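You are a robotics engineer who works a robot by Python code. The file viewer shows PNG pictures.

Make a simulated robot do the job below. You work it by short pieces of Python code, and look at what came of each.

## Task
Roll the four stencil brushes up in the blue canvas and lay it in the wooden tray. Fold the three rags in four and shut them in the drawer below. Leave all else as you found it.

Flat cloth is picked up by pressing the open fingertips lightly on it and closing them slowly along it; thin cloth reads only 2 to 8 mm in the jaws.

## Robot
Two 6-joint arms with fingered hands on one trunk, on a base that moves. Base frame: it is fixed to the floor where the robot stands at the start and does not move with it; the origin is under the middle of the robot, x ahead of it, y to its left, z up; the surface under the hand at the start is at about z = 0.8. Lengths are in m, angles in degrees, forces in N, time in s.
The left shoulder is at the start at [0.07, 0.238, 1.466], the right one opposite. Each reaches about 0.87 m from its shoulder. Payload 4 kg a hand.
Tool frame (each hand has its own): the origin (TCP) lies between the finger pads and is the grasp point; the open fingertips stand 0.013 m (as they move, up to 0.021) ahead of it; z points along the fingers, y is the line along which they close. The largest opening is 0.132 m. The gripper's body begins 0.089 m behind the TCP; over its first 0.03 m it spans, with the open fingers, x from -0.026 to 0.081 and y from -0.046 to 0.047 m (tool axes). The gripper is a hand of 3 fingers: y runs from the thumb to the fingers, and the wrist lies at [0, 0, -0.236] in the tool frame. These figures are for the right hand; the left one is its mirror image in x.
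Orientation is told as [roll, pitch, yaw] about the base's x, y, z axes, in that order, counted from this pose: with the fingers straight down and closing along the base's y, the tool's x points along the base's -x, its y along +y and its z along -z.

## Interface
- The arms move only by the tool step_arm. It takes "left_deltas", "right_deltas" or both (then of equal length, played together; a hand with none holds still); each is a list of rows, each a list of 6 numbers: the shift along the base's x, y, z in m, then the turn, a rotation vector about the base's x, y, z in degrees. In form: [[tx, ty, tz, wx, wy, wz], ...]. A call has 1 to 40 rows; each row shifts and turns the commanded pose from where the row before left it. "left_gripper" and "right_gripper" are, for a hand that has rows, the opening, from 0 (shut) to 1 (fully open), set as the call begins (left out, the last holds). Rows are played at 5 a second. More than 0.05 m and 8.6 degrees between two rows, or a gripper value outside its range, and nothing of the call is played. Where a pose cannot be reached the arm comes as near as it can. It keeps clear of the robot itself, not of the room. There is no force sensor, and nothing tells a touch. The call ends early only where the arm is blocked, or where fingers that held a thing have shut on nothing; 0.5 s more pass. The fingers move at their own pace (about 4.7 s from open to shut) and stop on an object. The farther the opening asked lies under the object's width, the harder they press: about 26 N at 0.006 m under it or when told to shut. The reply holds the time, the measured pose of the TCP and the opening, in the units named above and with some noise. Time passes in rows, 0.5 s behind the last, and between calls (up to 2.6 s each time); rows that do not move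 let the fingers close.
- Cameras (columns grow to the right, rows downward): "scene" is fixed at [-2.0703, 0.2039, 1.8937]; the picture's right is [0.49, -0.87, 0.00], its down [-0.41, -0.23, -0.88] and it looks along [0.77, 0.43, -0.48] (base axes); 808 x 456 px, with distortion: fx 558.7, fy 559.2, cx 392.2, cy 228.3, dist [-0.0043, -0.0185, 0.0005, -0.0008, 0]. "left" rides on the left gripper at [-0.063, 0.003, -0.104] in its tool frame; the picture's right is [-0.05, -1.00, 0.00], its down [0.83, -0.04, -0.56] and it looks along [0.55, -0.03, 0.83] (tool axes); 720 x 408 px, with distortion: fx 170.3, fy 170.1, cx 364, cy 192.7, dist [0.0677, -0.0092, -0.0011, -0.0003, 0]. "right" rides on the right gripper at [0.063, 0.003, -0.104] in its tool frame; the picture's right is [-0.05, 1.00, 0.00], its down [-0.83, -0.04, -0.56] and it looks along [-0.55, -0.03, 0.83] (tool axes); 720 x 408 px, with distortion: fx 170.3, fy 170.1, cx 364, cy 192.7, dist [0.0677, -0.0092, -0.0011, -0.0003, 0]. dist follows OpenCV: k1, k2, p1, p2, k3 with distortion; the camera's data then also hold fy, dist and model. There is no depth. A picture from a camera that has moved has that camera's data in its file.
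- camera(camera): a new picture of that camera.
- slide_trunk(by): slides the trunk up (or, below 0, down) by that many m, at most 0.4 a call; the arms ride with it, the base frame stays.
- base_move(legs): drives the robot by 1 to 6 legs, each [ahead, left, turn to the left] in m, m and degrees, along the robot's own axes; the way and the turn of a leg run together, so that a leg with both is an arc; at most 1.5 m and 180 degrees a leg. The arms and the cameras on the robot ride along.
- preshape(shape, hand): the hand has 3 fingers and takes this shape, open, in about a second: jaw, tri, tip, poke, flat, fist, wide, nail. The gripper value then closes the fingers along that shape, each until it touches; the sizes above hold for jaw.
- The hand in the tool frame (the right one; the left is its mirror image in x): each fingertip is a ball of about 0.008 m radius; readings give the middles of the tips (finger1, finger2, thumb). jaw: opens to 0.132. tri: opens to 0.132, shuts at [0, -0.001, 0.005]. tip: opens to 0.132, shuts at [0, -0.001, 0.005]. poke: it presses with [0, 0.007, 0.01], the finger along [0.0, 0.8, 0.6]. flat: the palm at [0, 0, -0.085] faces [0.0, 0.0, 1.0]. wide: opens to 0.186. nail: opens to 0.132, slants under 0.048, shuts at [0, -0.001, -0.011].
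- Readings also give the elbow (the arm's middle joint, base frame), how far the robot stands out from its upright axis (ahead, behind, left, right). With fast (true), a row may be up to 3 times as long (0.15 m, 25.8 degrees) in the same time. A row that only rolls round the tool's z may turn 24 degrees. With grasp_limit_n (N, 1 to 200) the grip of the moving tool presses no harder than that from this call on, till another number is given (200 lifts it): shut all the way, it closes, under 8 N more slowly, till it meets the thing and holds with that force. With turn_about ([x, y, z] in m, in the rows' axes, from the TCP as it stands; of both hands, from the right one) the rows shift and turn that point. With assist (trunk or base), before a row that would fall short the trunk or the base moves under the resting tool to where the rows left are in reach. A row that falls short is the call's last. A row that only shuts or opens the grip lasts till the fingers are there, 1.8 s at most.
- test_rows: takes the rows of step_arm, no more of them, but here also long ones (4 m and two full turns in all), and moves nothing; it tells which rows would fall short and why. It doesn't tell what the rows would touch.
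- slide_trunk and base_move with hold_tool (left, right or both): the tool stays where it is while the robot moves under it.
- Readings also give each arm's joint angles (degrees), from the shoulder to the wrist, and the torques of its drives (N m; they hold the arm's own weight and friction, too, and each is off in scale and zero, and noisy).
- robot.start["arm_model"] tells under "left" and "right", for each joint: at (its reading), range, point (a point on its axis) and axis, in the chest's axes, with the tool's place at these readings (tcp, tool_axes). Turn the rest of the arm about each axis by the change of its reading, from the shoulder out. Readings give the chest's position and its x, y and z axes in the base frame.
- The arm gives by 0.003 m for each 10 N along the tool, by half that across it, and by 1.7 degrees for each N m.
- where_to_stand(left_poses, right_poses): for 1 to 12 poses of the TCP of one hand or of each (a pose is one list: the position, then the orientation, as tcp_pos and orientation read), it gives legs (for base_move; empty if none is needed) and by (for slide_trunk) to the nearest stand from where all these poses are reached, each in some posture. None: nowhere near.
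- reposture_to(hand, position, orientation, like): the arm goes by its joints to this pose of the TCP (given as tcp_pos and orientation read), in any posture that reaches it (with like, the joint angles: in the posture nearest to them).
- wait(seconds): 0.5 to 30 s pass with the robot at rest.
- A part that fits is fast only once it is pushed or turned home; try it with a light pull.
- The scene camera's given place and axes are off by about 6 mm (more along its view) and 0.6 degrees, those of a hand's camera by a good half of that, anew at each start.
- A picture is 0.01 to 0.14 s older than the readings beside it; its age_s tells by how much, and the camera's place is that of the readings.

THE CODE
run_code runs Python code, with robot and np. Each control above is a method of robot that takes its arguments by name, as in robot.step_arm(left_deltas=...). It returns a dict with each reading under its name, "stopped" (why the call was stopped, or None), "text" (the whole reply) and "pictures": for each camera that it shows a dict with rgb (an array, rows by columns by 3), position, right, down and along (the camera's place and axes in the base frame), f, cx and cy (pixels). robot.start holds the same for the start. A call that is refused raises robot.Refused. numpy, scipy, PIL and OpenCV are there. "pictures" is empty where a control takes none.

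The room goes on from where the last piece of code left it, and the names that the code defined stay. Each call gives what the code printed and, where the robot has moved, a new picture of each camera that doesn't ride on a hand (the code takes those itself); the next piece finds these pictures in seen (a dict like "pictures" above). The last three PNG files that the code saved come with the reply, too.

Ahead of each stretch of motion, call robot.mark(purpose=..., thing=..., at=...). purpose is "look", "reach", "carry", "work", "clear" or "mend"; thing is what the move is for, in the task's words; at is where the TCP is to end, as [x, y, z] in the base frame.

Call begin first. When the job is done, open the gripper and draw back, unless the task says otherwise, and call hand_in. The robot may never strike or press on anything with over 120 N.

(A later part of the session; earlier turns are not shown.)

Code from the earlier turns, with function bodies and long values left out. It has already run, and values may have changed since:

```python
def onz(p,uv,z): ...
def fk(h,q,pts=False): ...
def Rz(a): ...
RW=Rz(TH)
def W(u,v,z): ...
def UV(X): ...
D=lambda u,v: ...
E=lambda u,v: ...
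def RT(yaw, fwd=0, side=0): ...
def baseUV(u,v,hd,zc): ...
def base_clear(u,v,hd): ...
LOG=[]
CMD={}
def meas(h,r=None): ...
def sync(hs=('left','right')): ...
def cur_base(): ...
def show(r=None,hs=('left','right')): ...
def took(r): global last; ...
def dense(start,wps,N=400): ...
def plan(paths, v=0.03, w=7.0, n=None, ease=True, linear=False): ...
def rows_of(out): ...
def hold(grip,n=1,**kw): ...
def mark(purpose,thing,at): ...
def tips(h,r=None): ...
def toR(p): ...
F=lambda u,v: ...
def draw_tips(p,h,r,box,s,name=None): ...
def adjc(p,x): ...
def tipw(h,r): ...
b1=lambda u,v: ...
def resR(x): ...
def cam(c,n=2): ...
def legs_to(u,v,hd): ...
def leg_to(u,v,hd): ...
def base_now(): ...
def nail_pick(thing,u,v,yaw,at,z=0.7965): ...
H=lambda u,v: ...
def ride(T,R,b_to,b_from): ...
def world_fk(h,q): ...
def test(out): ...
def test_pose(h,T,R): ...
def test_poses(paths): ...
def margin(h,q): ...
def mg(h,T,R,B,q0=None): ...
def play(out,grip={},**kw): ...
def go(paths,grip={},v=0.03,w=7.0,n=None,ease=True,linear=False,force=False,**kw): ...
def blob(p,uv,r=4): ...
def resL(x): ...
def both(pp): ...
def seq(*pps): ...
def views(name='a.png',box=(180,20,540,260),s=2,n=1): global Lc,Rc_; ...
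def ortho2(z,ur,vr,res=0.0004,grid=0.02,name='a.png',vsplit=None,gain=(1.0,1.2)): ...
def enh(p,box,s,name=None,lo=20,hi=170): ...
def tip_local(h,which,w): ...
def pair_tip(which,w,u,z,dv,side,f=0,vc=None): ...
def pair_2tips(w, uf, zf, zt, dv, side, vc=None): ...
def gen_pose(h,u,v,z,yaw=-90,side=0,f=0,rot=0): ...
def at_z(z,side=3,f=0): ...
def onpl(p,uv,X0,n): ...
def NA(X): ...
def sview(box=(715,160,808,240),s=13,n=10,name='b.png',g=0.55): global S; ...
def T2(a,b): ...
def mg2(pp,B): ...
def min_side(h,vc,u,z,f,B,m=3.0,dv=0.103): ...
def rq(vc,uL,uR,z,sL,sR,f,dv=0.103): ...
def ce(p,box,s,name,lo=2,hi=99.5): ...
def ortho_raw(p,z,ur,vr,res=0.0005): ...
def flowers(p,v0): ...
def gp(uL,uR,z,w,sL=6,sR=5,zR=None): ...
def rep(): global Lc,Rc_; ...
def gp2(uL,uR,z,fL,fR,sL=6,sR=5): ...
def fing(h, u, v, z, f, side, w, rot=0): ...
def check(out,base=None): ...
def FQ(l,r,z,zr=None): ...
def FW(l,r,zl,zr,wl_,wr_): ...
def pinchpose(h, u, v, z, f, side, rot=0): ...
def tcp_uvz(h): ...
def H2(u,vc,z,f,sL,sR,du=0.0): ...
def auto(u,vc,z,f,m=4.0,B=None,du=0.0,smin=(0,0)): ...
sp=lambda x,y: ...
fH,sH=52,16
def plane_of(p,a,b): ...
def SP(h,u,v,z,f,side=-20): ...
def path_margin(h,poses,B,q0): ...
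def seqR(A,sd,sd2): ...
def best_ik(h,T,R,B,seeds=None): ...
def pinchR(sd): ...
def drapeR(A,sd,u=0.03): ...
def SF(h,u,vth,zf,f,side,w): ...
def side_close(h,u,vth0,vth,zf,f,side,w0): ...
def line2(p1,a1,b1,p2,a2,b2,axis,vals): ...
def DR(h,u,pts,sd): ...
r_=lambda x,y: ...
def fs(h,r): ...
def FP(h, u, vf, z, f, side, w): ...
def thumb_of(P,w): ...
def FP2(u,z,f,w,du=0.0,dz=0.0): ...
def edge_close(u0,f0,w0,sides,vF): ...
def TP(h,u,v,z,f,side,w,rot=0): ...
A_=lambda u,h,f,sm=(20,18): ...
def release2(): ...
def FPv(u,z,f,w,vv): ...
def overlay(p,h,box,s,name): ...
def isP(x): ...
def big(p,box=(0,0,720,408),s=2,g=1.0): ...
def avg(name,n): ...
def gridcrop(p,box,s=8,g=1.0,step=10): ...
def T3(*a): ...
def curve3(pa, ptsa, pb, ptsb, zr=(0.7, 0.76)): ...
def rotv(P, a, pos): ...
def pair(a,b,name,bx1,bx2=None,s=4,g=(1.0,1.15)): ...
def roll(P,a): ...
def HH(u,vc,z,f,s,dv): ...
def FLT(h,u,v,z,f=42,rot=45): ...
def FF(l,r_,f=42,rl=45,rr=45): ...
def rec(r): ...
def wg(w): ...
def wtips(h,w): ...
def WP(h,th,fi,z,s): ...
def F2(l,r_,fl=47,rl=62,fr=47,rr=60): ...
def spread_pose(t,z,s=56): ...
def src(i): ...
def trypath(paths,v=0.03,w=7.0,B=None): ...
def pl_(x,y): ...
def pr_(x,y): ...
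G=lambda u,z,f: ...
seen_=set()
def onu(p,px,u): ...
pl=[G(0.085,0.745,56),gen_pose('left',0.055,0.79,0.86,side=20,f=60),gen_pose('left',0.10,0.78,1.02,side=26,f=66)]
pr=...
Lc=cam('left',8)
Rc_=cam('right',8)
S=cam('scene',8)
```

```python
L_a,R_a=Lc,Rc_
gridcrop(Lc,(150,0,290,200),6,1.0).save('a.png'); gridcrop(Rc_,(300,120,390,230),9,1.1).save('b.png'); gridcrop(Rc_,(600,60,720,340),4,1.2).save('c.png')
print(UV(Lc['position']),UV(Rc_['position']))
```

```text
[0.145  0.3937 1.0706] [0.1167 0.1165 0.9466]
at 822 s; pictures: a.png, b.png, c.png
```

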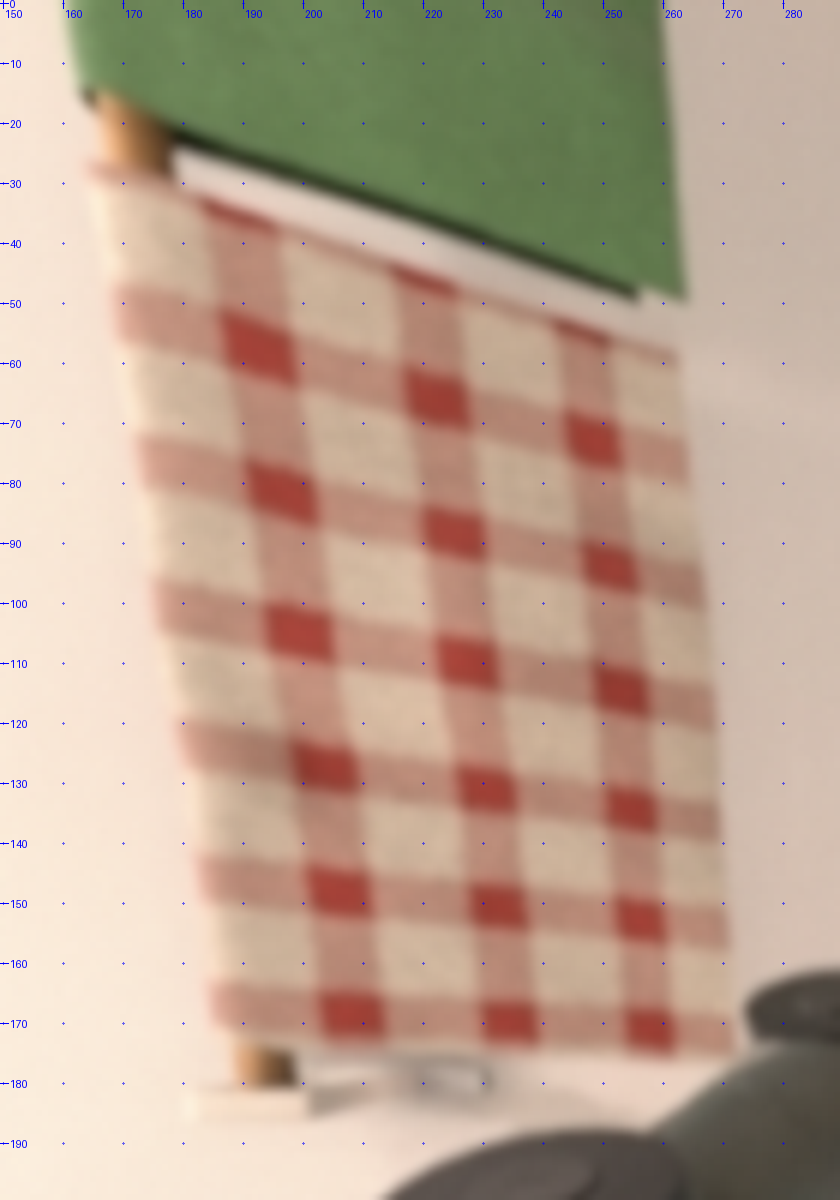

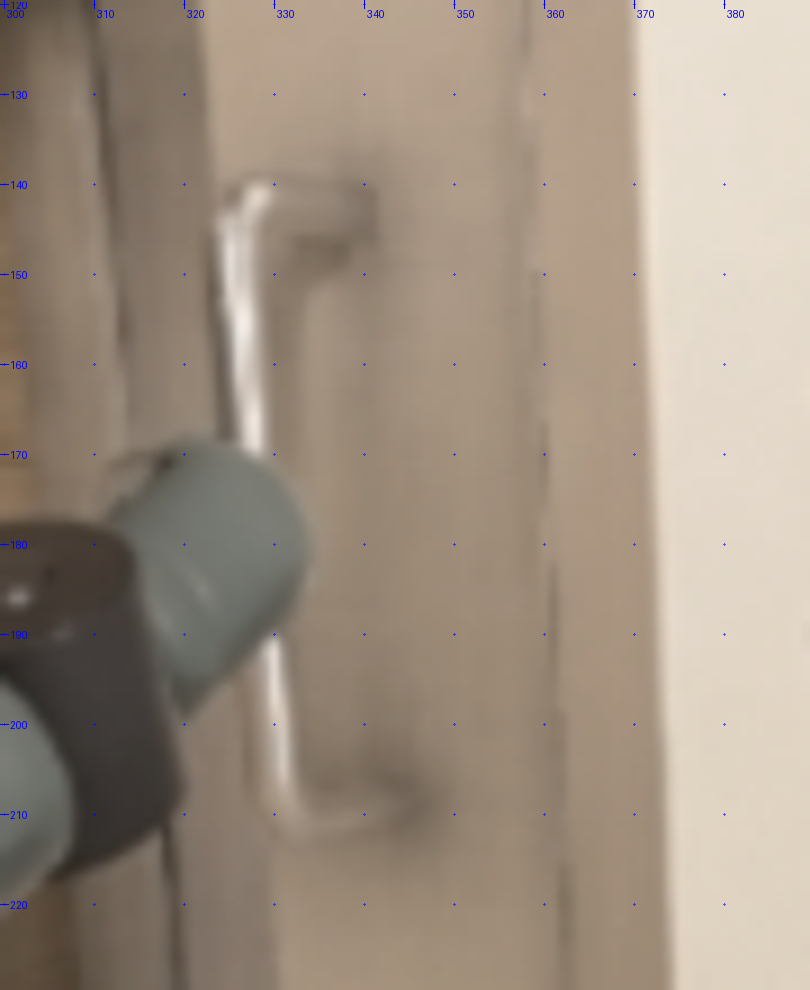

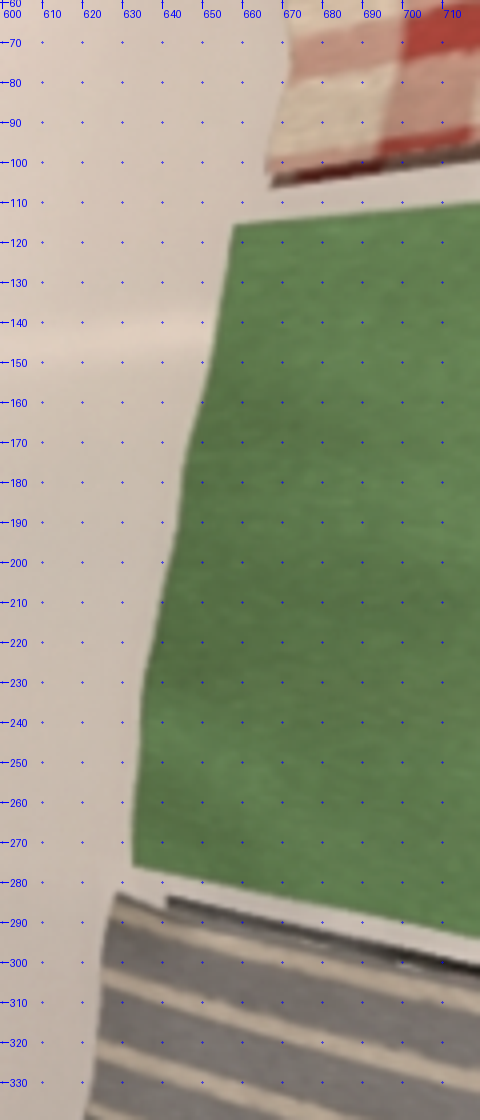

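```python
print('handle L end',T3((Rc_,(327,142)),(S,(682.7,228.5))),'R end',T3((Rc_,(331,209.5)),(S,(710,235))))
print('table edge',UV(onz(Rc_,(371,150),0.80)),UV(onz(Rc_,(374,220),0.80)),UV(onz(Lc,(500,20),0.80)),UV(onz(Lc,(476,195),0.80)))
print('red BL',T3((Lc,(272,175.5)),(S,(651,116.5))))
print('red BR',T3((Lc,(262.5,58)),(S,(709,124.5))),T3((Lc,(262.5,58)),(Rc_,(665.5,103))))
print('green BL',T3((Lc,(264,49.5)),(S,(713,126.5))),T3((Lc,(264,49.5)),(Rc_,(658,115.5))))
print('green BR',T3((Rc_,(632.5,275.5)),(S,(777,136.5))))
print('grey BL',T3((Rc_,(628.5,282.5)),(S,(780.5,138))))
print('rail gap',T3((Lc,(172.5,23.5)),(S,(720,96))))
print('rail end',T3((Lc,(193.5,177)),(S,(655.7,87.3))))
print('bracket foot',T3((Lc,(221,179)),(S,(658.5,80))))
```

```text
handle L end (array([0.2871, 0.1567, 0.7365]), [[-0.0, 0.3], [-0.1, -0.1]]) R end (array([0.2837, 0.0533, 0.7387]), [[0.4, 0.7], [-0.3, 0.1]])
table edge [0.3114 0.1406 0.8   ] [0.3121 0.0396 0.8   ] [0.3193 0.1942 0.8   ] [0.3126 0.4276 0.8   ]
red BL (array([0.5893, 0.4183, 1.0916]), [[0.1, -0.2], [-0.1, -0.0]])
red BR (array([0.5976, 0.1823, 1.0964]), [[0.2, -0.1], [-0.0, -0.1]]) (array([0.601 , 0.1817, 1.0959]), [[0.7, 0.5], [1.6, 0.1]])
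green BL (array([0.5973, 0.1658, 1.0918]), [[0.7, -0.4], [-0.1, -0.4]]) (array([0.6003, 0.166 , 1.0921]), [[0.7, 0.6], [1.7, 0.1]])
green BR (array([ 0.5953, -0.0752,  1.0935]), [[0.7, -0.5], [0.2, 0.2]])
grey BL (array([ 0.5941, -0.0883,  1.0905]), [[0.4, -0.3], [0.1, 0.1]])
rail gap (array([0.6006, 0.1709, 1.222 ]), [[0.1, -0.1], [-0.0, -0.0]])
rail end (array([0.5976, 0.4263, 1.2206]), [[-0.0, 0.1], [0.0, 0.0]])
bracket foot (array([0.7469, 0.4417, 1.2178]), [[-0.0, 0.3], [0.2, 0.0]])
at 822 s; pictures: none, as the robot has not moved
```

```python
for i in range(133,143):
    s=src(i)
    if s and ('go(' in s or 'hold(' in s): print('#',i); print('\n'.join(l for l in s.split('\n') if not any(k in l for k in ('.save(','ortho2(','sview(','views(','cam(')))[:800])
print(sH,fH)
B=cur_base()
for sd in (20,25,30):
    print(sd,[float(best_ik('right',*gen_pose('right',u,0.105,0.735,side=sd,f=52),B)[0]) for u in (0.286,0.2,0.06)])
def onu(p,px,u): return UV(onpl(p,px,W(u,0,0),RW@np.array([1.,0,0])))
print([onu(Rc_,px,0.3155).round(4).tolist() for px in ((358,130),(362,220),(322,130),(330,220),(340,144),(345.5,208))])
```

```text
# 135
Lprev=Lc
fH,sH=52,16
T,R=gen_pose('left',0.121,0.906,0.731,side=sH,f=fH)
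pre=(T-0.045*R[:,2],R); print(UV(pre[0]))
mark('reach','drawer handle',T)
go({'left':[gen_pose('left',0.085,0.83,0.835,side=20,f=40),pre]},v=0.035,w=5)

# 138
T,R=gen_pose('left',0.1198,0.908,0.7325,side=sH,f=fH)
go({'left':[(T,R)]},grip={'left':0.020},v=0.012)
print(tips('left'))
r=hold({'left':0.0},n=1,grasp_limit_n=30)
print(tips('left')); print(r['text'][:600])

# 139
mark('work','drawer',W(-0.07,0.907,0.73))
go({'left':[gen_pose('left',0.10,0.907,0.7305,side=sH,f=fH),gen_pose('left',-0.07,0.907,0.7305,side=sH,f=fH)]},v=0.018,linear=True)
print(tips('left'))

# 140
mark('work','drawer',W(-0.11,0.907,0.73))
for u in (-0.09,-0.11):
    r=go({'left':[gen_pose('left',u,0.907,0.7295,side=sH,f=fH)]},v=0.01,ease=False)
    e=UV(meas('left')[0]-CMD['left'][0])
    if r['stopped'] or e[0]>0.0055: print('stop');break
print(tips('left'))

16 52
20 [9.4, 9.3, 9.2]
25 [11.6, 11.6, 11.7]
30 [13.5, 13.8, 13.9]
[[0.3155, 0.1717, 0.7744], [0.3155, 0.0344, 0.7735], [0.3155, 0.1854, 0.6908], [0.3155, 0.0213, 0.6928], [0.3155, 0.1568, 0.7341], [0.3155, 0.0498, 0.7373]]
at 822 s; pictures: none, as the robot has not moved
```

```python
sH2=22
T,R=gen_pose('right',0.2865,0.104,0.736,side=sH2,f=52)
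pre=(T-0.045*R[:,2],R); print(UV(pre[0]))
r=go({'right':[gen_pose('right',0.225,0.092,0.80,side=23,f=52),pre]},{'right':0.028},v=0.025,w=5)
Rc_=cam('right',6)
gridcrop(Rc_,(300,70,430,270),6,1.1).save('b.png')
```

```text
[0.2536 0.0871 0.7617]
check right rows 7 min margin 11.7 at 0 worst err 0.0001 q end [-19.   1.   0.  72.  86. -22. -86.]
t 823.8 stopped None base [-0.1327, 0.2535, -4.5] chest z 1.4202
right uvz [0.2526 0.089  0.7626] err mm [-1.   1.9  0.9] rot err [-0.2 -0.2 -0.1] w 0.028 q [-19.4, 0.8, 0.0, 73.1, 86.8, -22.1, -85.9] tq [2.05, 0.78, -0.19, 5.67, 0.23, -0.18, 0.09]
at 824 s; pictures: scene, b.png
```

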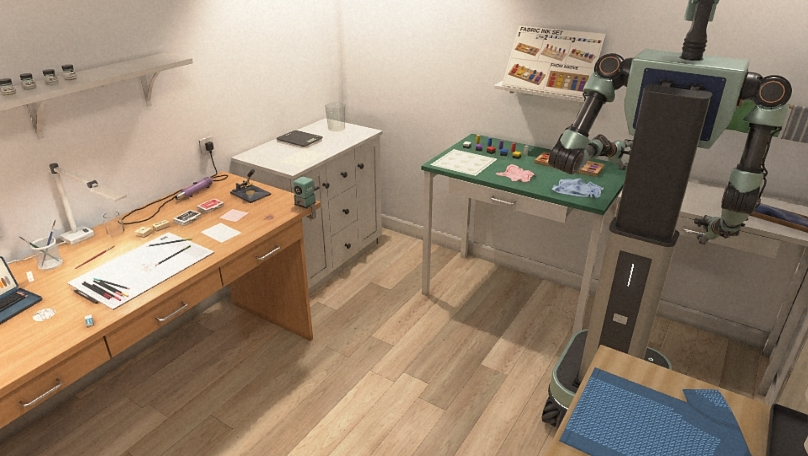

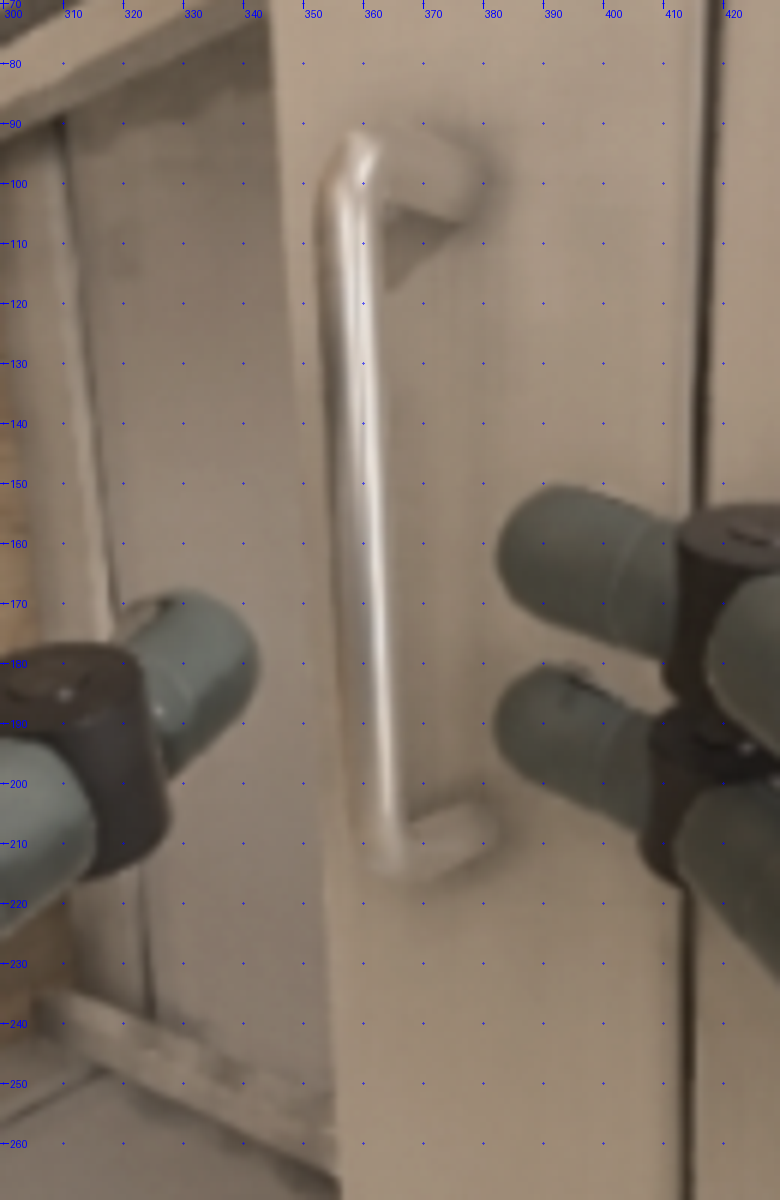

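```python
print(T3((Rc_,(358.5,97)),(R_a,(327,142.5))),T3((Rc_,(363,212)),(R_a,(330.5,209.5))))
print('post',T3((Rc_,(377,99)),(R_a,(340,144))),T3((Rc_,(379,207)),(R_a,(345,208))))
for px in ((358.3,120),(360,160),(362,200)):
    print([onu(Rc_,px,u).round(4).tolist() for u in (0.284,0.287,0.29)])
print([onu(Rc_,px,0.3155).round(4).tolist() for px in ((415.5,100),(412,230),(346.5,100),(354.5,230),(377,99),(379,207))])
```

```text
(array([0.2927, 0.1579, 0.7295]), [[0.1, 0.2], [-0.1, -0.1]]) (array([0.2835, 0.0536, 0.7365]), [[0.2, -0.6], [-0.2, 0.4]])
post (array([0.3109, 0.1571, 0.7378]), [[0.8, 1.3], [-0.5, -0.7]]) (array([0.3225, 0.047 , 0.7285]), [[0.1, -0.3], [-0.1, 0.2]])
[[0.284, 0.1371, 0.7352], [0.287, 0.1378, 0.7327], [0.29, 0.1386, 0.7301]]
[[0.284, 0.103, 0.735], [0.287, 0.1029, 0.7324], [0.29, 0.1029, 0.7299]]
[[0.284, 0.0648, 0.7351], [0.287, 0.0638, 0.7325], [0.29, 0.0628, 0.73]]
[[0.3155, 0.1503, 0.7732], [0.3155, 0.0312, 0.7725], [0.3155, 0.1681, 0.6926], [0.3155, 0.011, 0.6927], [0.3155, 0.16, 0.7338], [0.3155, 0.0492, 0.7332]]
at 824 s; pictures: none, as the robot has not moved
```

```python
sH2=18
DH=lambda u,z=0.733: gen_pose('right',u,0.103,z,side=sH2,f=52)
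r=go({'right':[DH(0.2865,0.734)]},{'right':0.020},v=0.012); print(tips('right'))
r=hold({'right':0.0},n=1,grasp_limit_n=30); print(tips('right'))
mark('work','drawer below the rags',W(0.06,0.103,0.733))
r=go({'right':[DH(0.268,0.7325),DH(0.115,0.7325)]},v=0.018,linear=True); print(tips('right'))
Rc_=cam('right',4); Lc=cam('left',4)
big(Lc,s=2,g=1.0).save('a.png'); big(Rc_,s=2,g=1.1).save('b.png')
```

```text
check right rows 6 min margin 8.8 at 5 worst err 0.0001 q end [-11.  -3.   0.  60.  96. -17. -99.]
t 825.8 stopped None base [-0.1327, 0.2535, -4.5] chest z 1.4202
right uvz [0.2849 0.1048 0.7348] err mm [-1.6  1.8  0.8] rot err [-0.1 -0.   0. ] w 0.021 q [-11.4, -2.8, 0.0, 60.9, 95.8, -16.9, -98.8] tq [3.32, -0.22, -0.28, 5.45, 0.17, -0.34, 0.07]
[[0.2964 0.1181 0.7484]
 [0.3029 0.0954 0.7438]
 [0.2764 0.1056 0.7179]]
t 827.3 stopped None base [-0.1327, 0.2535, -4.5] chest z 1.4202
right uvz [0.2852 0.1048 0.7344] err mm [-1.3  1.8  0.4] rot err [ 0. -0.  0.] w 0.0073 q [-11.3, -2.8, 0.0, 60.8, 96.0, -16.9, -98.9] tq [4.1, -0.02, -0.17, 5.38, 0.33, -0.42, -0.03]
[[0.291  0.1171 0.7415]
 [0.2974 0.0952 0.7369]
 [0.2804 0.1057 0.7244]]
check right rows 12 min margin 8.5 at 10 worst err 0.0001 q end [ -34.   -3.    0.   72.  125.  -22. -130.]
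t 830.1 stopped None base [-0.1327, 0.2535, -4.5] chest z 1.4202
right uvz [0.1133 0.1051 0.7342] err mm [-1.7  2.1  1.7] rot err [ 0.1 -0.2  0.1] w 0.007 q [-34.2, -3.1, 0.0, 72.2, 125.1, -22.1, -130.5] tq [-4.62, 1.26, -0.14, 3.22, 0.3, 0.14, -0.02]
[[0.1196 0.118  0.7404]
 [0.1255 0.0955 0.7368]
 [0.1098 0.1057 0.7243]]
at 830 s; pictures: scene, a.png, b.png
```

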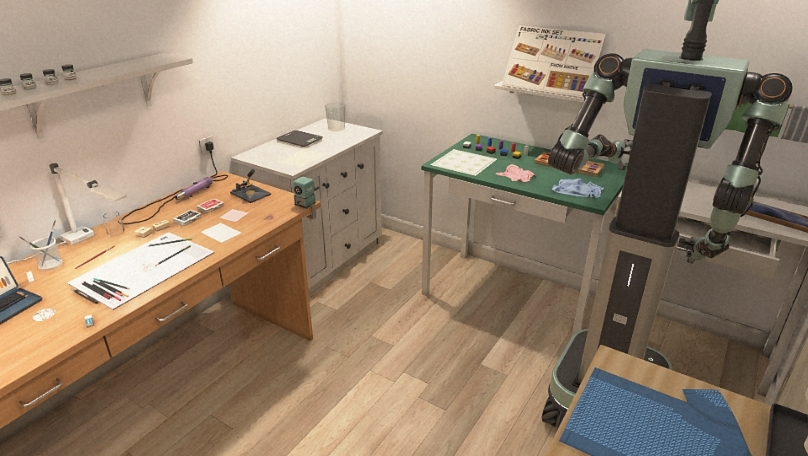

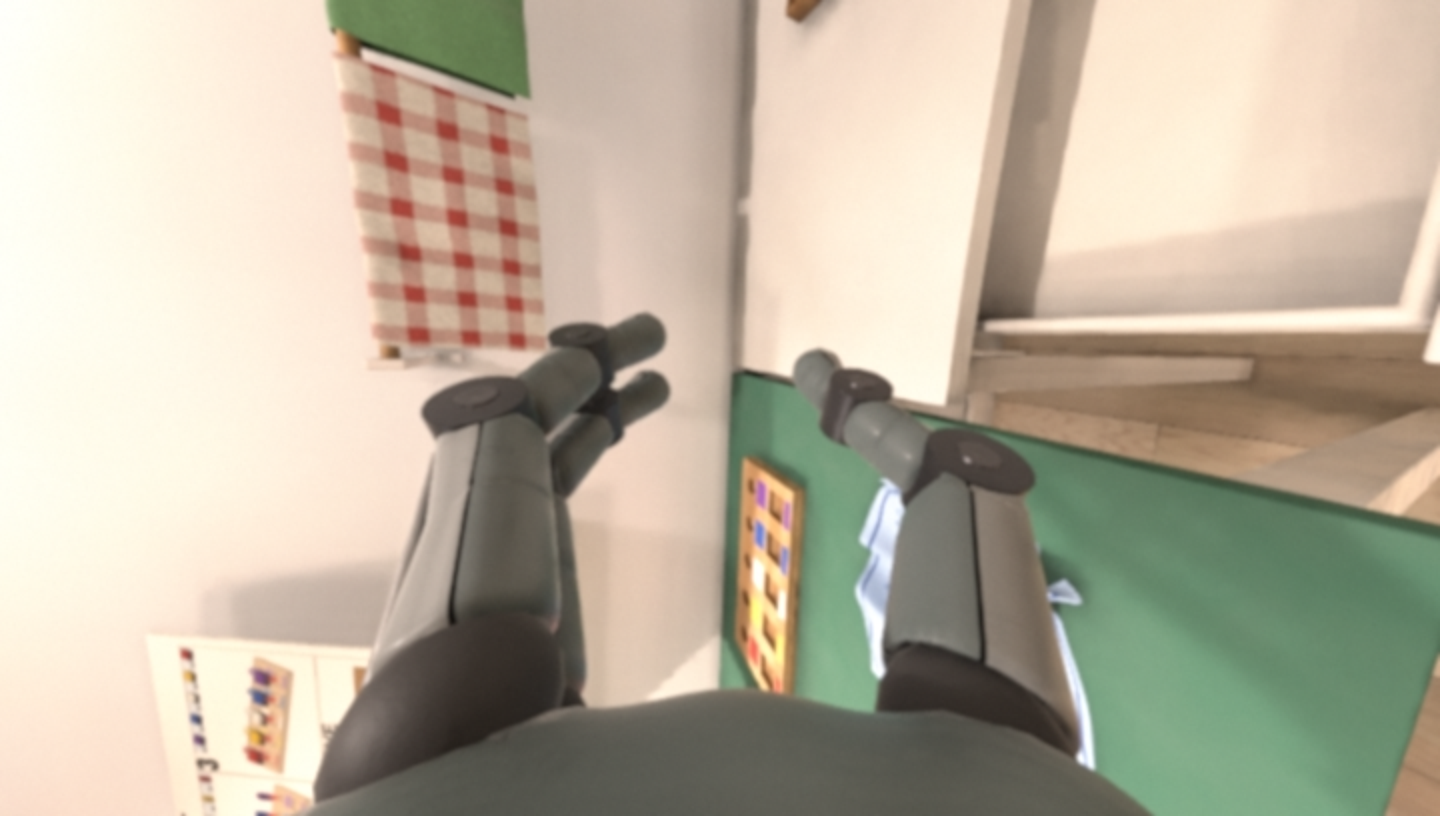

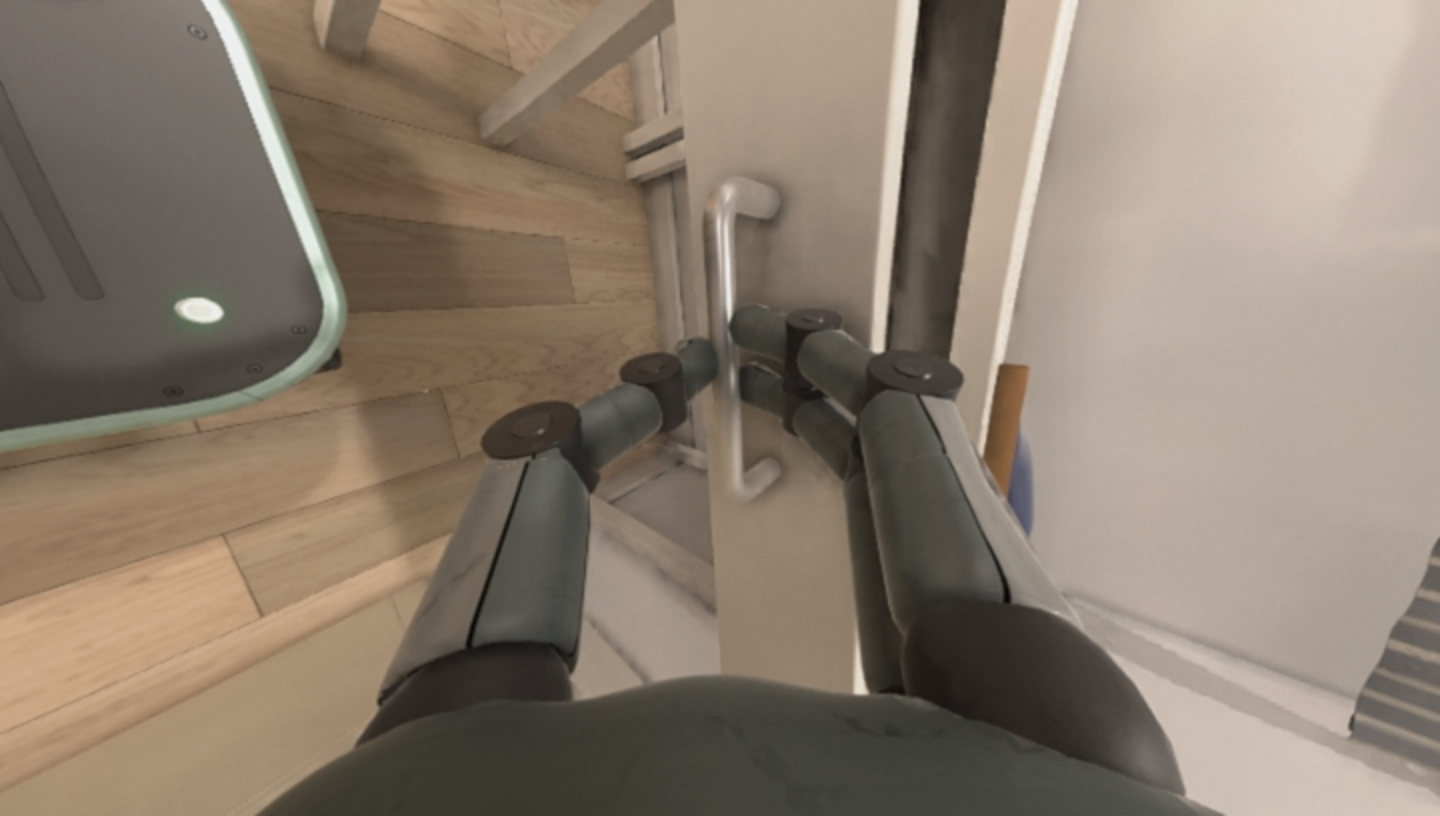

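```python
for u in (0.095,0.078,0.061):
    r=go({'right':[DH(u,0.7315)]},v=0.009,ease=False)
    e=UV(meas('right')[0]-CMD['right'][0])
    if r['stopped'] or e[0]>0.003: print('stop');break
print(tips('right'))
Lc=cam('left',4); S=cam('scene',6)
gridcrop(Lc,(440,0,720,230),4,1.0).save('a.png')
```

```text
check right rows 3 min margin 8.5 at 0 worst err 0.0001 q end [ -36.   -3.    0.   71.  129.  -23. -135.]
t 831.0 stopped None base [-0.1327, 0.2535, -4.5] chest z 1.4203
right uvz [0.0937 0.1051 0.734 ] err mm [-1.3  2.1  2.5] rot err [ 0.1 -0.3  0.1] w 0.007 q [-36.2, -3.1, 0.0, 72.1, 129.2, -23.6, -134.9] tq [-5.81, 1.18, -0.14, 2.01, 0.13, 0.43, -0.04]
check right rows 2 min margin 8.5 at 0 worst err 0.0000 q end [ -37.   -3.    0.   71.  132.  -25. -138.]
t 831.7 stopped None base [-0.1327, 0.2535, -4.5] chest z 1.4202
right uvz [0.0763 0.1051 0.734 ] err mm [-1.7  2.1  2.5] rot err [ 0.1 -0.3  0.1] w 0.007 q [-37.9, -3.1, 0.0, 71.9, 132.2, -24.9, -138.2] tq [-6.01, 1.57, -0.16, 1.59, 0.21, 0.57, -0.03]
check right rows 2 min margin 8.5 at 0 worst err 0.0000 q end [ -39.   -3.    0.   71.  135.  -26. -141.]
t 832.5 stopped None base [-0.1327, 0.2535, -4.5] chest z 1.4202
right uvz [0.06   0.1052 0.7341] err mm [-1.   2.2  2.6] rot err [ 0.  -0.3  0.1] w 0.007 q [-39.5, -3.1, 0.0, 71.6, 134.8, -26.2, -141.2] tq [-6.3, 1.64, -0.06, 1.64, 0.25, 0.45, -0.03]
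[[0.0667 0.1179 0.7409]
 [0.0722 0.0956 0.7367]
 [0.0564 0.1058 0.7242]]
at 832 s; pictures: scene, a.png
```

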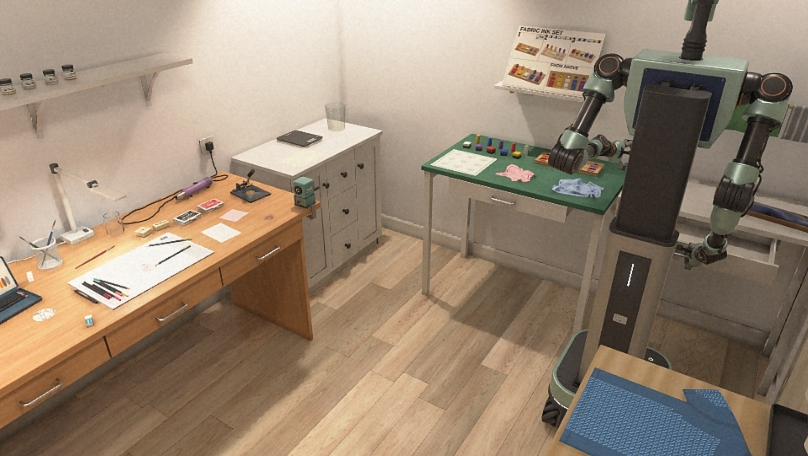

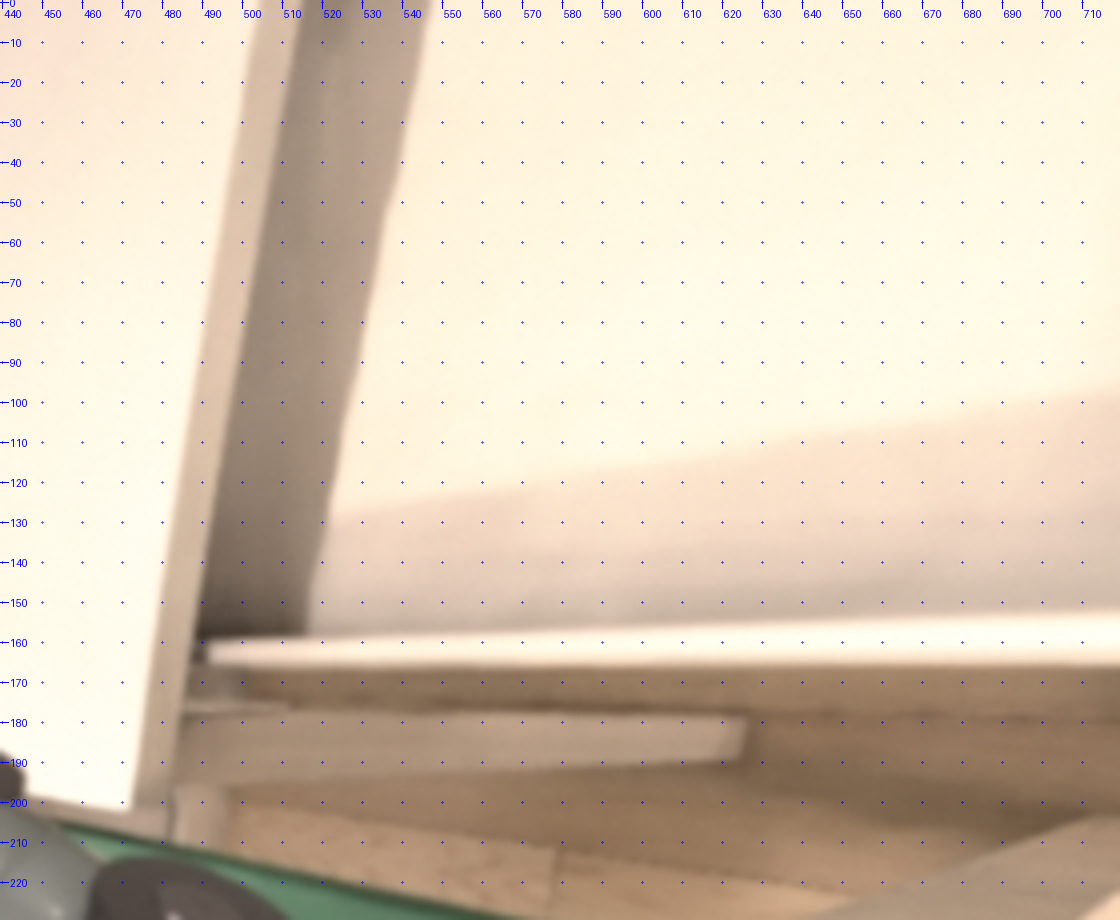

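```python
def bi(h,P,B): 
    m=best_ik(h,*P,B); return (float(m[0]),None if m[1] is None else m[1].astype(int).tolist())
for zc in (1.42,1.46):
  for bu in (-0.15,-0.12):
    B=baseUV(bu,0.12,0,zc); print('zc',zc,'bu',bu)
    for f in (15,30):
        print('  rail',f,bi('left',gen_pose('left',0.60,0.295,1.222,side=4,f=f),B),'lifted',bi('left',gen_pose('left',0.60,0.295,1.36,side=4,f=f),B))
    print('  handover L',bi('left',gen_pose('left',0.42,0.235,1.27,side=16,f=25),B),bi('left',gen_pose('left',0.42,0.235,1.17,side=16,f=20),B))
    print('  handover R',bi('right',gen_pose('right',0.42,0.14,1.21,side=70,f=0),B),bi('right',gen_pose('right',0.42,0.14,1.11,side=70,f=0),B))
    print('  drape',[bi('right',P,B)[0] for P in DR('right',0.215,[(-0.115,0.23,6),(-0.07,0.2,7),(0.005,0.10,29),(-0.10,0.035,40)],-20)])
```

```text
zc 1.42 bu -0.15
  rail 15 (13.5, [73, -4, 0, 38, 2, -97, 4]) lifted (-99.0, None)
  rail 30 (12.4, [57, -6, 0, 67, -1, -94, 2]) lifted (10.7, [74, -5, 0, 60, 0, -104, 4])
  handover L (-99.0, None) (-99.0, None)
  handover R (11.7, [34, -5, 0, 83, 67, -98, 26]) (11.0, [29, -5, 0, 72, 66, -93, 11])
  drape [17.3, 5.1, 9.0, 27.0]
zc 1.42 bu -0.12
  rail 15 (9.4, [65, -5, 0, 56, 1, -106, 4]) lifted (2.5, [84, -5, 0, 44, 3, -112, 5])
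  rail 30 (11.7, [52, -6, 0, 78, -2, -100, 2]) lifted (4.2, [70, -6, 0, 71, -1, -111, 4])
  handover L (-99.0, None) (-99.0, None)
  handover R (9.4, [29, -6, 0, 91, 67, -100, 29]) (8.1, [24, -5, 0, 81, 66, -94, 14])
  drape [13.5, 4.4, 8.8, 27.6]
zc 1.46 bu -0.15
  rail 15 (13.5, [70, -4, 0, 39, 1, -93, 4]) lifted (13.7, [88, -4, 0, 27, 3, -100, 5])
  rail 30 (12.4, [53, -6, 0, 67, -1, -90, 2]) lifted (12.6, [69, -5, 0, 63, 0, -102, 3])
  handover L (-99.0, None) (-0.7, [27, -13, 0, 106, 4, -112, 3])
  handover R (11.3, [32, -5, 0, 79, 66, -96, 20]) (11.2, [29, -4, 0, 65, 66, -90, 5])
  drape [17.9, 6.3, 9.4, 24.9]
zc 1.46 bu -0.12
  rail 15 (13.0, [61, -5, 0, 56, 1, -102, 4]) lifted (3.3, [78, -5, 0, 49, 2, -112, 5])
  rail 30 (11.2, [48, -6, 0, 77, -2, -95, 2]) lifted (6.7, [64, -6, 0, 74, -1, -108, 3])
  handover L (-99.0, None) (-4.3, [22, -15, 0, 113, 2, -115, 1])
  handover R (8.6, [26, -6, 0, 88, 66, -98, 23]) (8.1, [23, -5, 0, 75, 66, -91, 8])
  drape [18.5, 5.8, 9.3, 25.5]
at 832 s; pictures: none, as the robot has not moved
```

```python
B=baseUV(-0.15,0.12,0,1.46)
for u in (0.30,0.38,0.46):
  for z in (1.04,1.10,1.18):
    print(u,z,'L',[bi('left',gen_pose('left',u,0.26,z,side=sd,f=f),B)[0] for sd,f in ((8,25),(8,35),(15,30),(15,40))],'R',[bi('right',gen_pose('right',u+0.01,0.165,z-0.05,side=sd,f=f),B)[0] for sd,f in ((62,0),(62,15),(72,10))])
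```

```text
0.3 1.04 L [-12.4, -99.0, -3.2, -3.8] R [1.5, 0.7, 4.3]
0.3 1.1 L [-99.0, -99.0, -6.5, -8.2] R [-0.3, -1.4, 2.9]
0.3 1.18 L [-99.0, -99.0, -11.1, -99.0] R [-3.0, -4.8, 0.6]
0.38 1.04 L [-5.5, -7.0, 0.8, 0.1] R [6.1, 3.1, 8.1]
0.38 1.1 L [-7.8, -10.3, -0.7, -1.9] R [3.9, 1.7, 5.4]
0.38 1.18 L [-10.2, -99.0, -2.5, -4.6] R [2.8, -0.2, 3.8]
0.46 1.04 L [-1.1, -2.3, 3.3, 2.8] R [-99.0, 11.6, -99.0]
0.46 1.1 L [-1.3, -3.8, 2.5, 1.8] R [13.1, 9.9, 15.1]
0.46 1.18 L [0.2, -4.6, 4.0, 0.6] R [11.1, 8.3, 12.0]
at 832 s; pictures: none, as the robot has not moved
```

```python
mark('clear','drawer below the rags',W(0.12,0.14,0.90))
T,R=CMD['right']
r=hold({'right':0.024},n=2)
r=go({'right':[(T-0.035*R[:,2],R),gen_pose('right',0.07,0.10,0.82,side=26,f=48),gen_pose('right',0.24,0.13,0.97,side=45,f=30)],
      'left':[gen_pose('left',0.27,0.41,1.035,side=25,f=65),gen_pose('left',0.31,0.415,1.08,side=22,f=62),gen_pose('left',0.40,0.42,1.17,side=15,f=55)]},v=0.03)
mark('reach','red checked rag',W(0.60,0.295,1.222))
r=took(robot.base_move(legs=[leg_to(-0.15,0.12,0)])); sync(); print(base_now())
r=took(robot.slide_trunk(by=0.04)); sync(); show()
```

```text
t 834.0 stopped None base [-0.1328, 0.2534, -4.5] chest z 1.4202
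right uvz [0.0594 0.1037 0.7326] err mm [-1.6  0.7  1.1] rot err [-0.  -0.1  0. ] w 0.0235 q [-39.4, -3.0, 0.0, 71.4, 135.0, -26.0, -141.3] tq [-4.46, -0.95, -0.19, 3.72, 0.14, -0.76, 0.03]
check right rows 14 min margin 8.9 at 0 worst err 0.0001 q end [-20.  11.   0. 116.  57. -69. -15.]
check left rows 14 min margin 9.5 at 7 worst err 0.0001 q end [  3.   1.   0. 131.  16. -79.  -2.]
t 837.2 stopped None base [-0.1328, 0.2535, -4.5] chest z 1.4202
right uvz [0.2386 0.1307 0.9711] err mm [-1.4  0.7  1.1] rot err [-0.2 -0.1  0.3] w 0.0235 q [-20.6, 12.1, 0.0, 116.5, 57.3, -69.1, -14.4] tq [2.96, 2.62, -0.19, 6.57, 0.71, 0.41, -0.02]
left uvz [0.3992 0.422  1.17  ] err mm [-0.8  2.   0. ] rot err [-0.1 -0.2 -0.3] w 0.0445 q [2.3, 1.0, 0.0, 132.0, 16.1, -79.3, -2.2] tq [7.65, 0.18, 0.33, 4.73, 0.27, 0.72, 0.08]
[-0.1478  0.1211  0.    ]
t 840.2 stopped None base [-0.1383, 0.1319, -4.3] chest z 1.46
left uvz [0.4006 0.2985 1.209 ] err mm [0. 0. 0.] rot err [0. 0. 0.] w 0.0445 q [2.3, 1.0, 0.0, 132.0, 16.1, -79.2, -2.3] tq [7.84, 0.91, 0.32, 5.33, 0.25, 0.54, 0.15]
right uvz [0.2399 0.0072 1.0101] err mm [0. 0. 0.] rot err [0. 0. 0.] w 0.0235 q [-20.6, 12.0, 0.0, 116.4, 57.3, -69.0, -14.5] tq [3.21, 2.66, -0.2, 7.17, 0.64, 0.23, 0.08]
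at 840 s; pictures: scene
```

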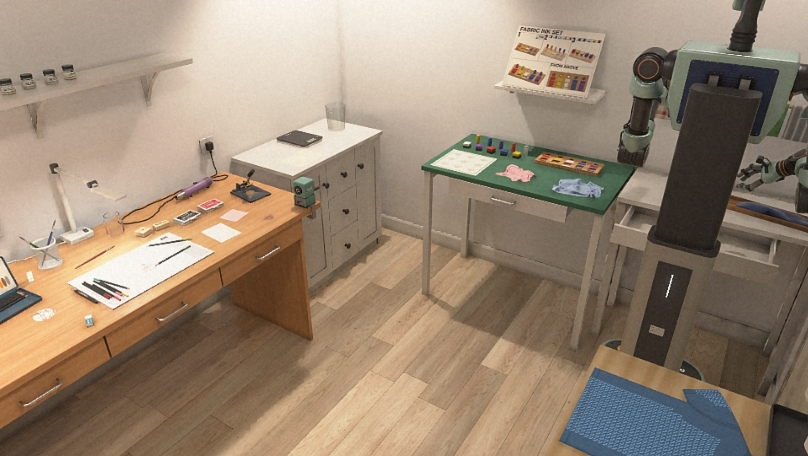

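```python
L_b=cam('left',8); R_b=cam('right',8)
PL=gen_pose('left',0.555,0.295,1.285,side=4,f=34)
PR=gen_pose('right',0.46,0.06,1.21,side=72,f=8,rot=-8)
r=go({'left':[gen_pose('left',0.475,0.297,1.27,side=9,f=44),PL],'right':[gen_pose('right',0.36,0.035,1.115,side=60,f=18,rot=-4),PR]},{'left':0.04,'right':0.036},v=0.03)
Lc=cam('left',8); Rc_=cam('right',8)
big(L_b,s=2,g=1.0).save('c.png'); big(Lc,s=2,g=1.0).save('a.png'); big(Rc_,s=2,g=1.1).save('b.png')
```

```text
check left rows 13 min margin 5.0 at 4 worst err 0.0000 q end [  49.   -7.    0.   87.   -3. -102.    1.]
check right rows 13 min margin 20.0 at 8 worst err 0.0001 q end [ 31.   6.   0.  79.  76. -88.  14.]
t 843.6 stopped None base [-0.1383, 0.1319, -4.3] chest z 1.46
left uvz [0.5554 0.2951 1.2856] err mm [0.4 0.1 0.6] rot err [-0.2 -0.1  0.1] w 0.0398 q [48.7, -7.4, 0.0, 88.1, -3.3, -102.5, 1.4] tq [16.57, -1.01, 0.33, 4.83, 0.15, 0.41, 0.1]
right uvz [0.4608 0.06   1.2103] err mm [0.8 0.  0.3] rot err [-0.2 -0.  -0.1] w 0.035 q [30.5, 6.2, 0.0, 80.3, 75.6, -87.7, 14.1] tq [15.48, 0.88, -0.11, 6.66, 0.82, 0.33, 0.02]
at 844 s; pictures: scene, c.png, a.png, b.png
```

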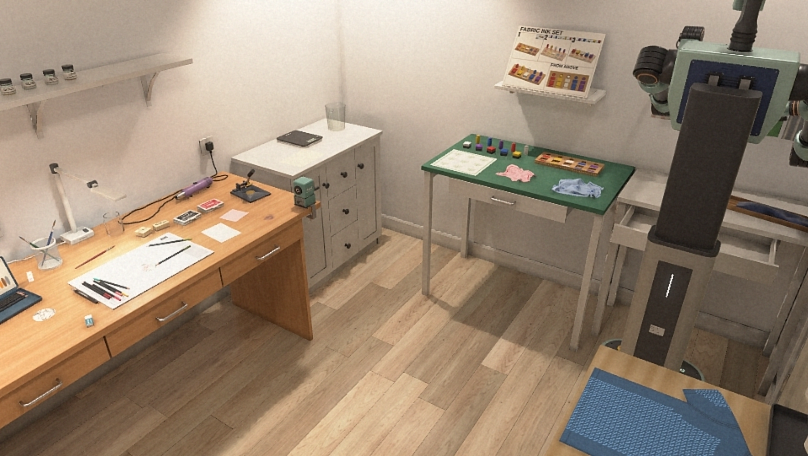

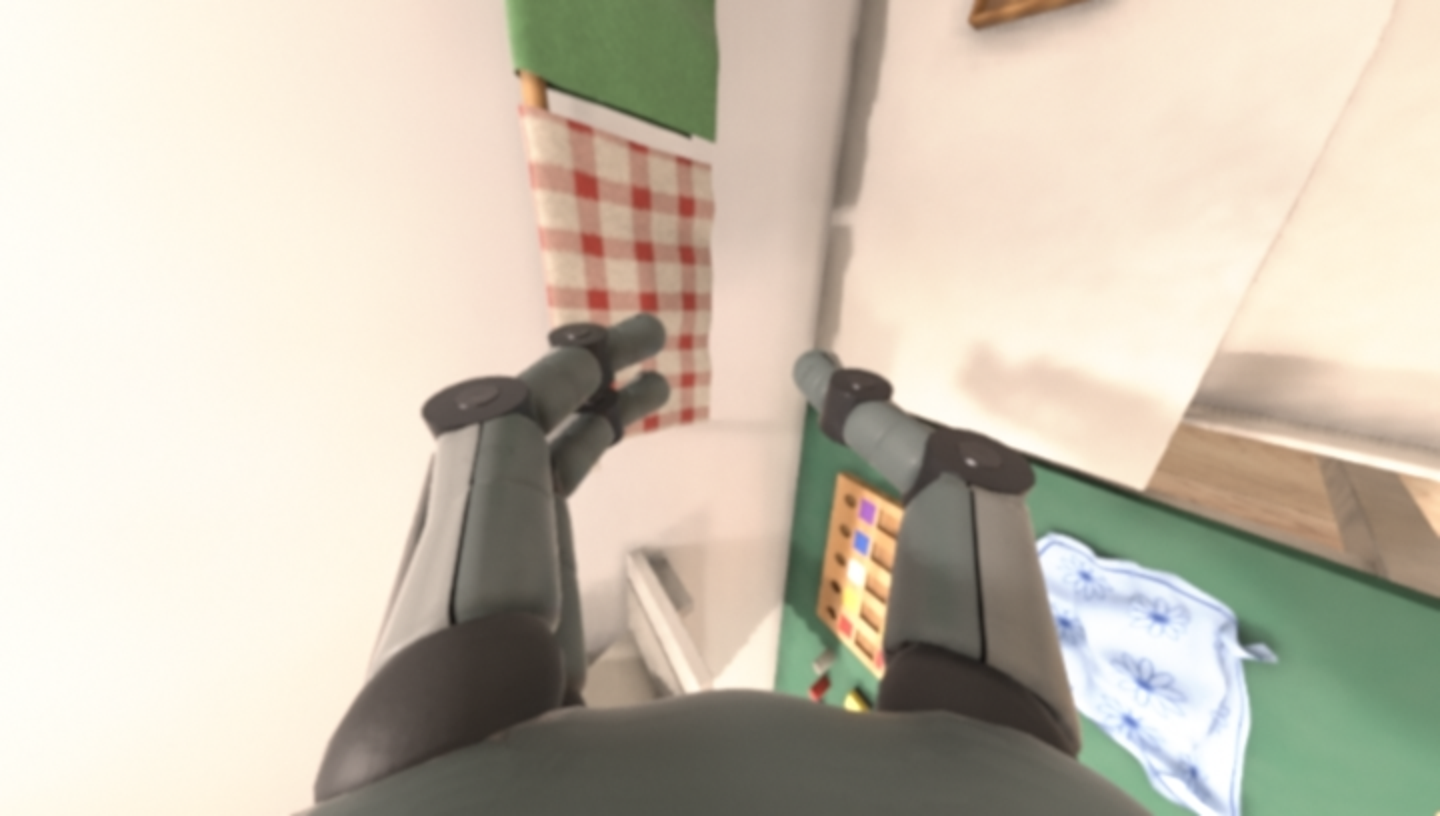

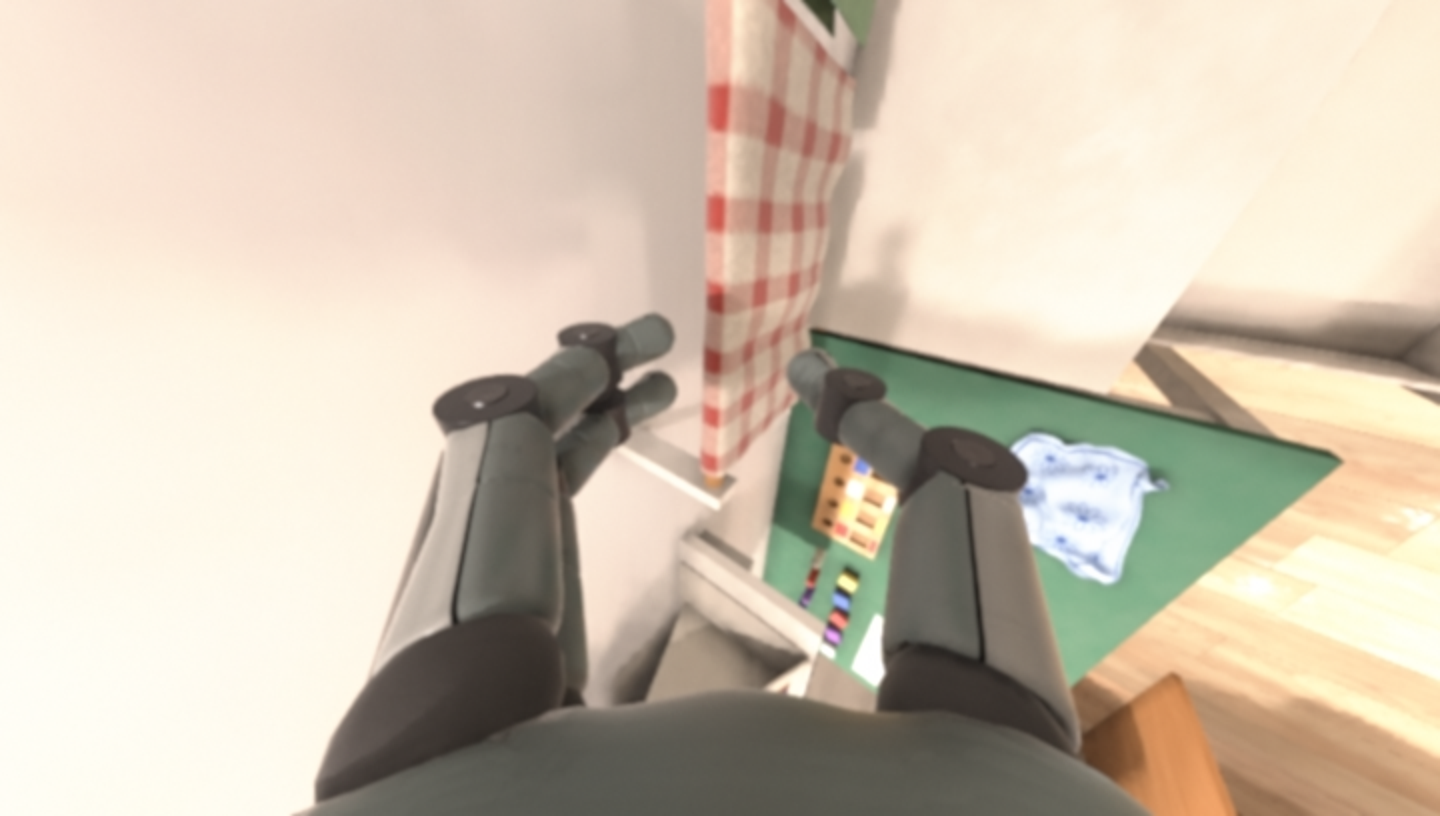

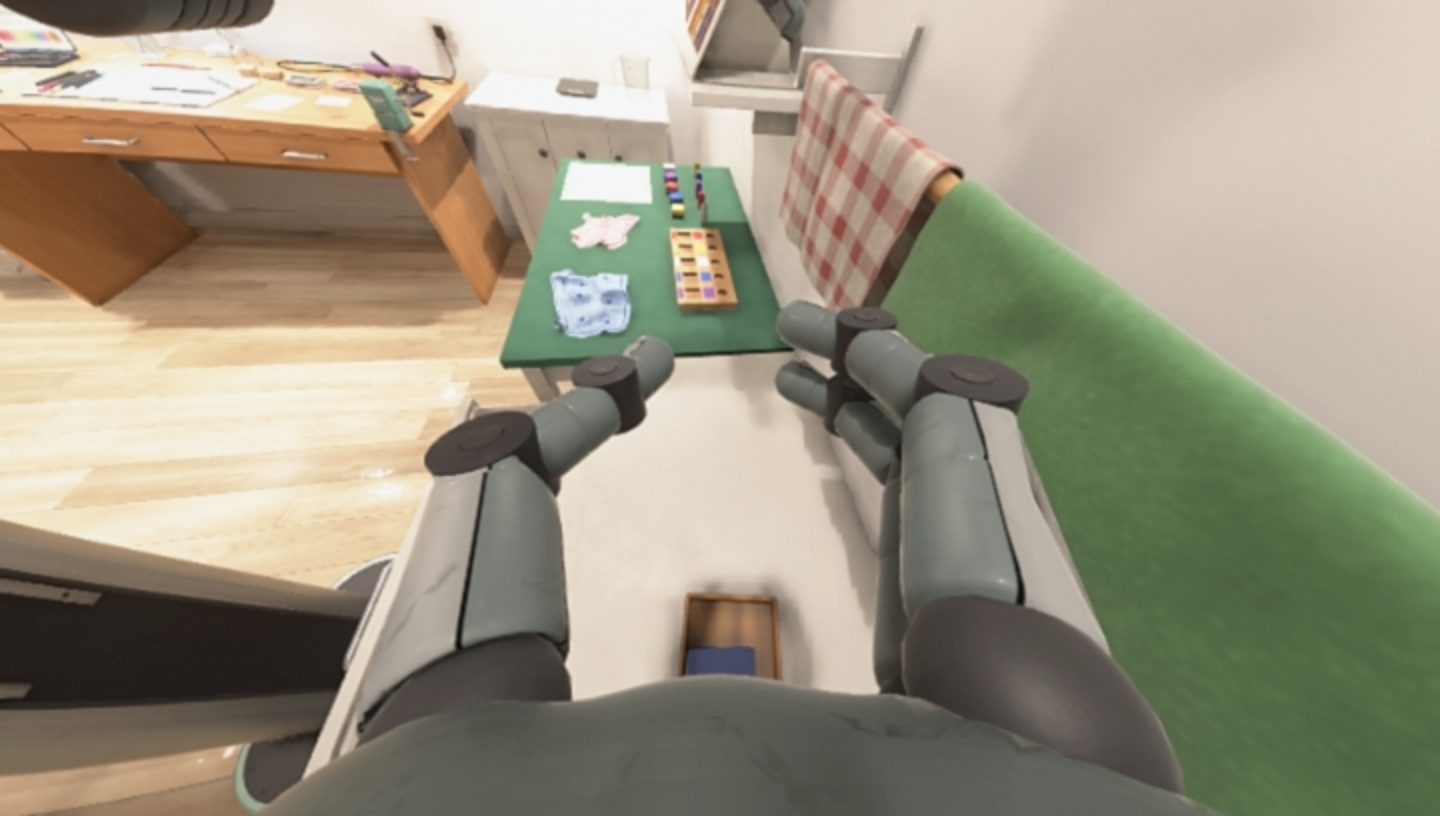

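```python
L_c,R_c=Lc,Rc_
gridcrop(Rc_,(380,0,510,170),7,1.15).save('a.png')
gridcrop(L_b,(245,15,375,105),10,1.0).save('b.png')
gridcrop(Lc,(330,0,450,260),4.5,1.0).save('c.png')
```

```text
at 844 s; pictures: a.png, b.png, c.png
```

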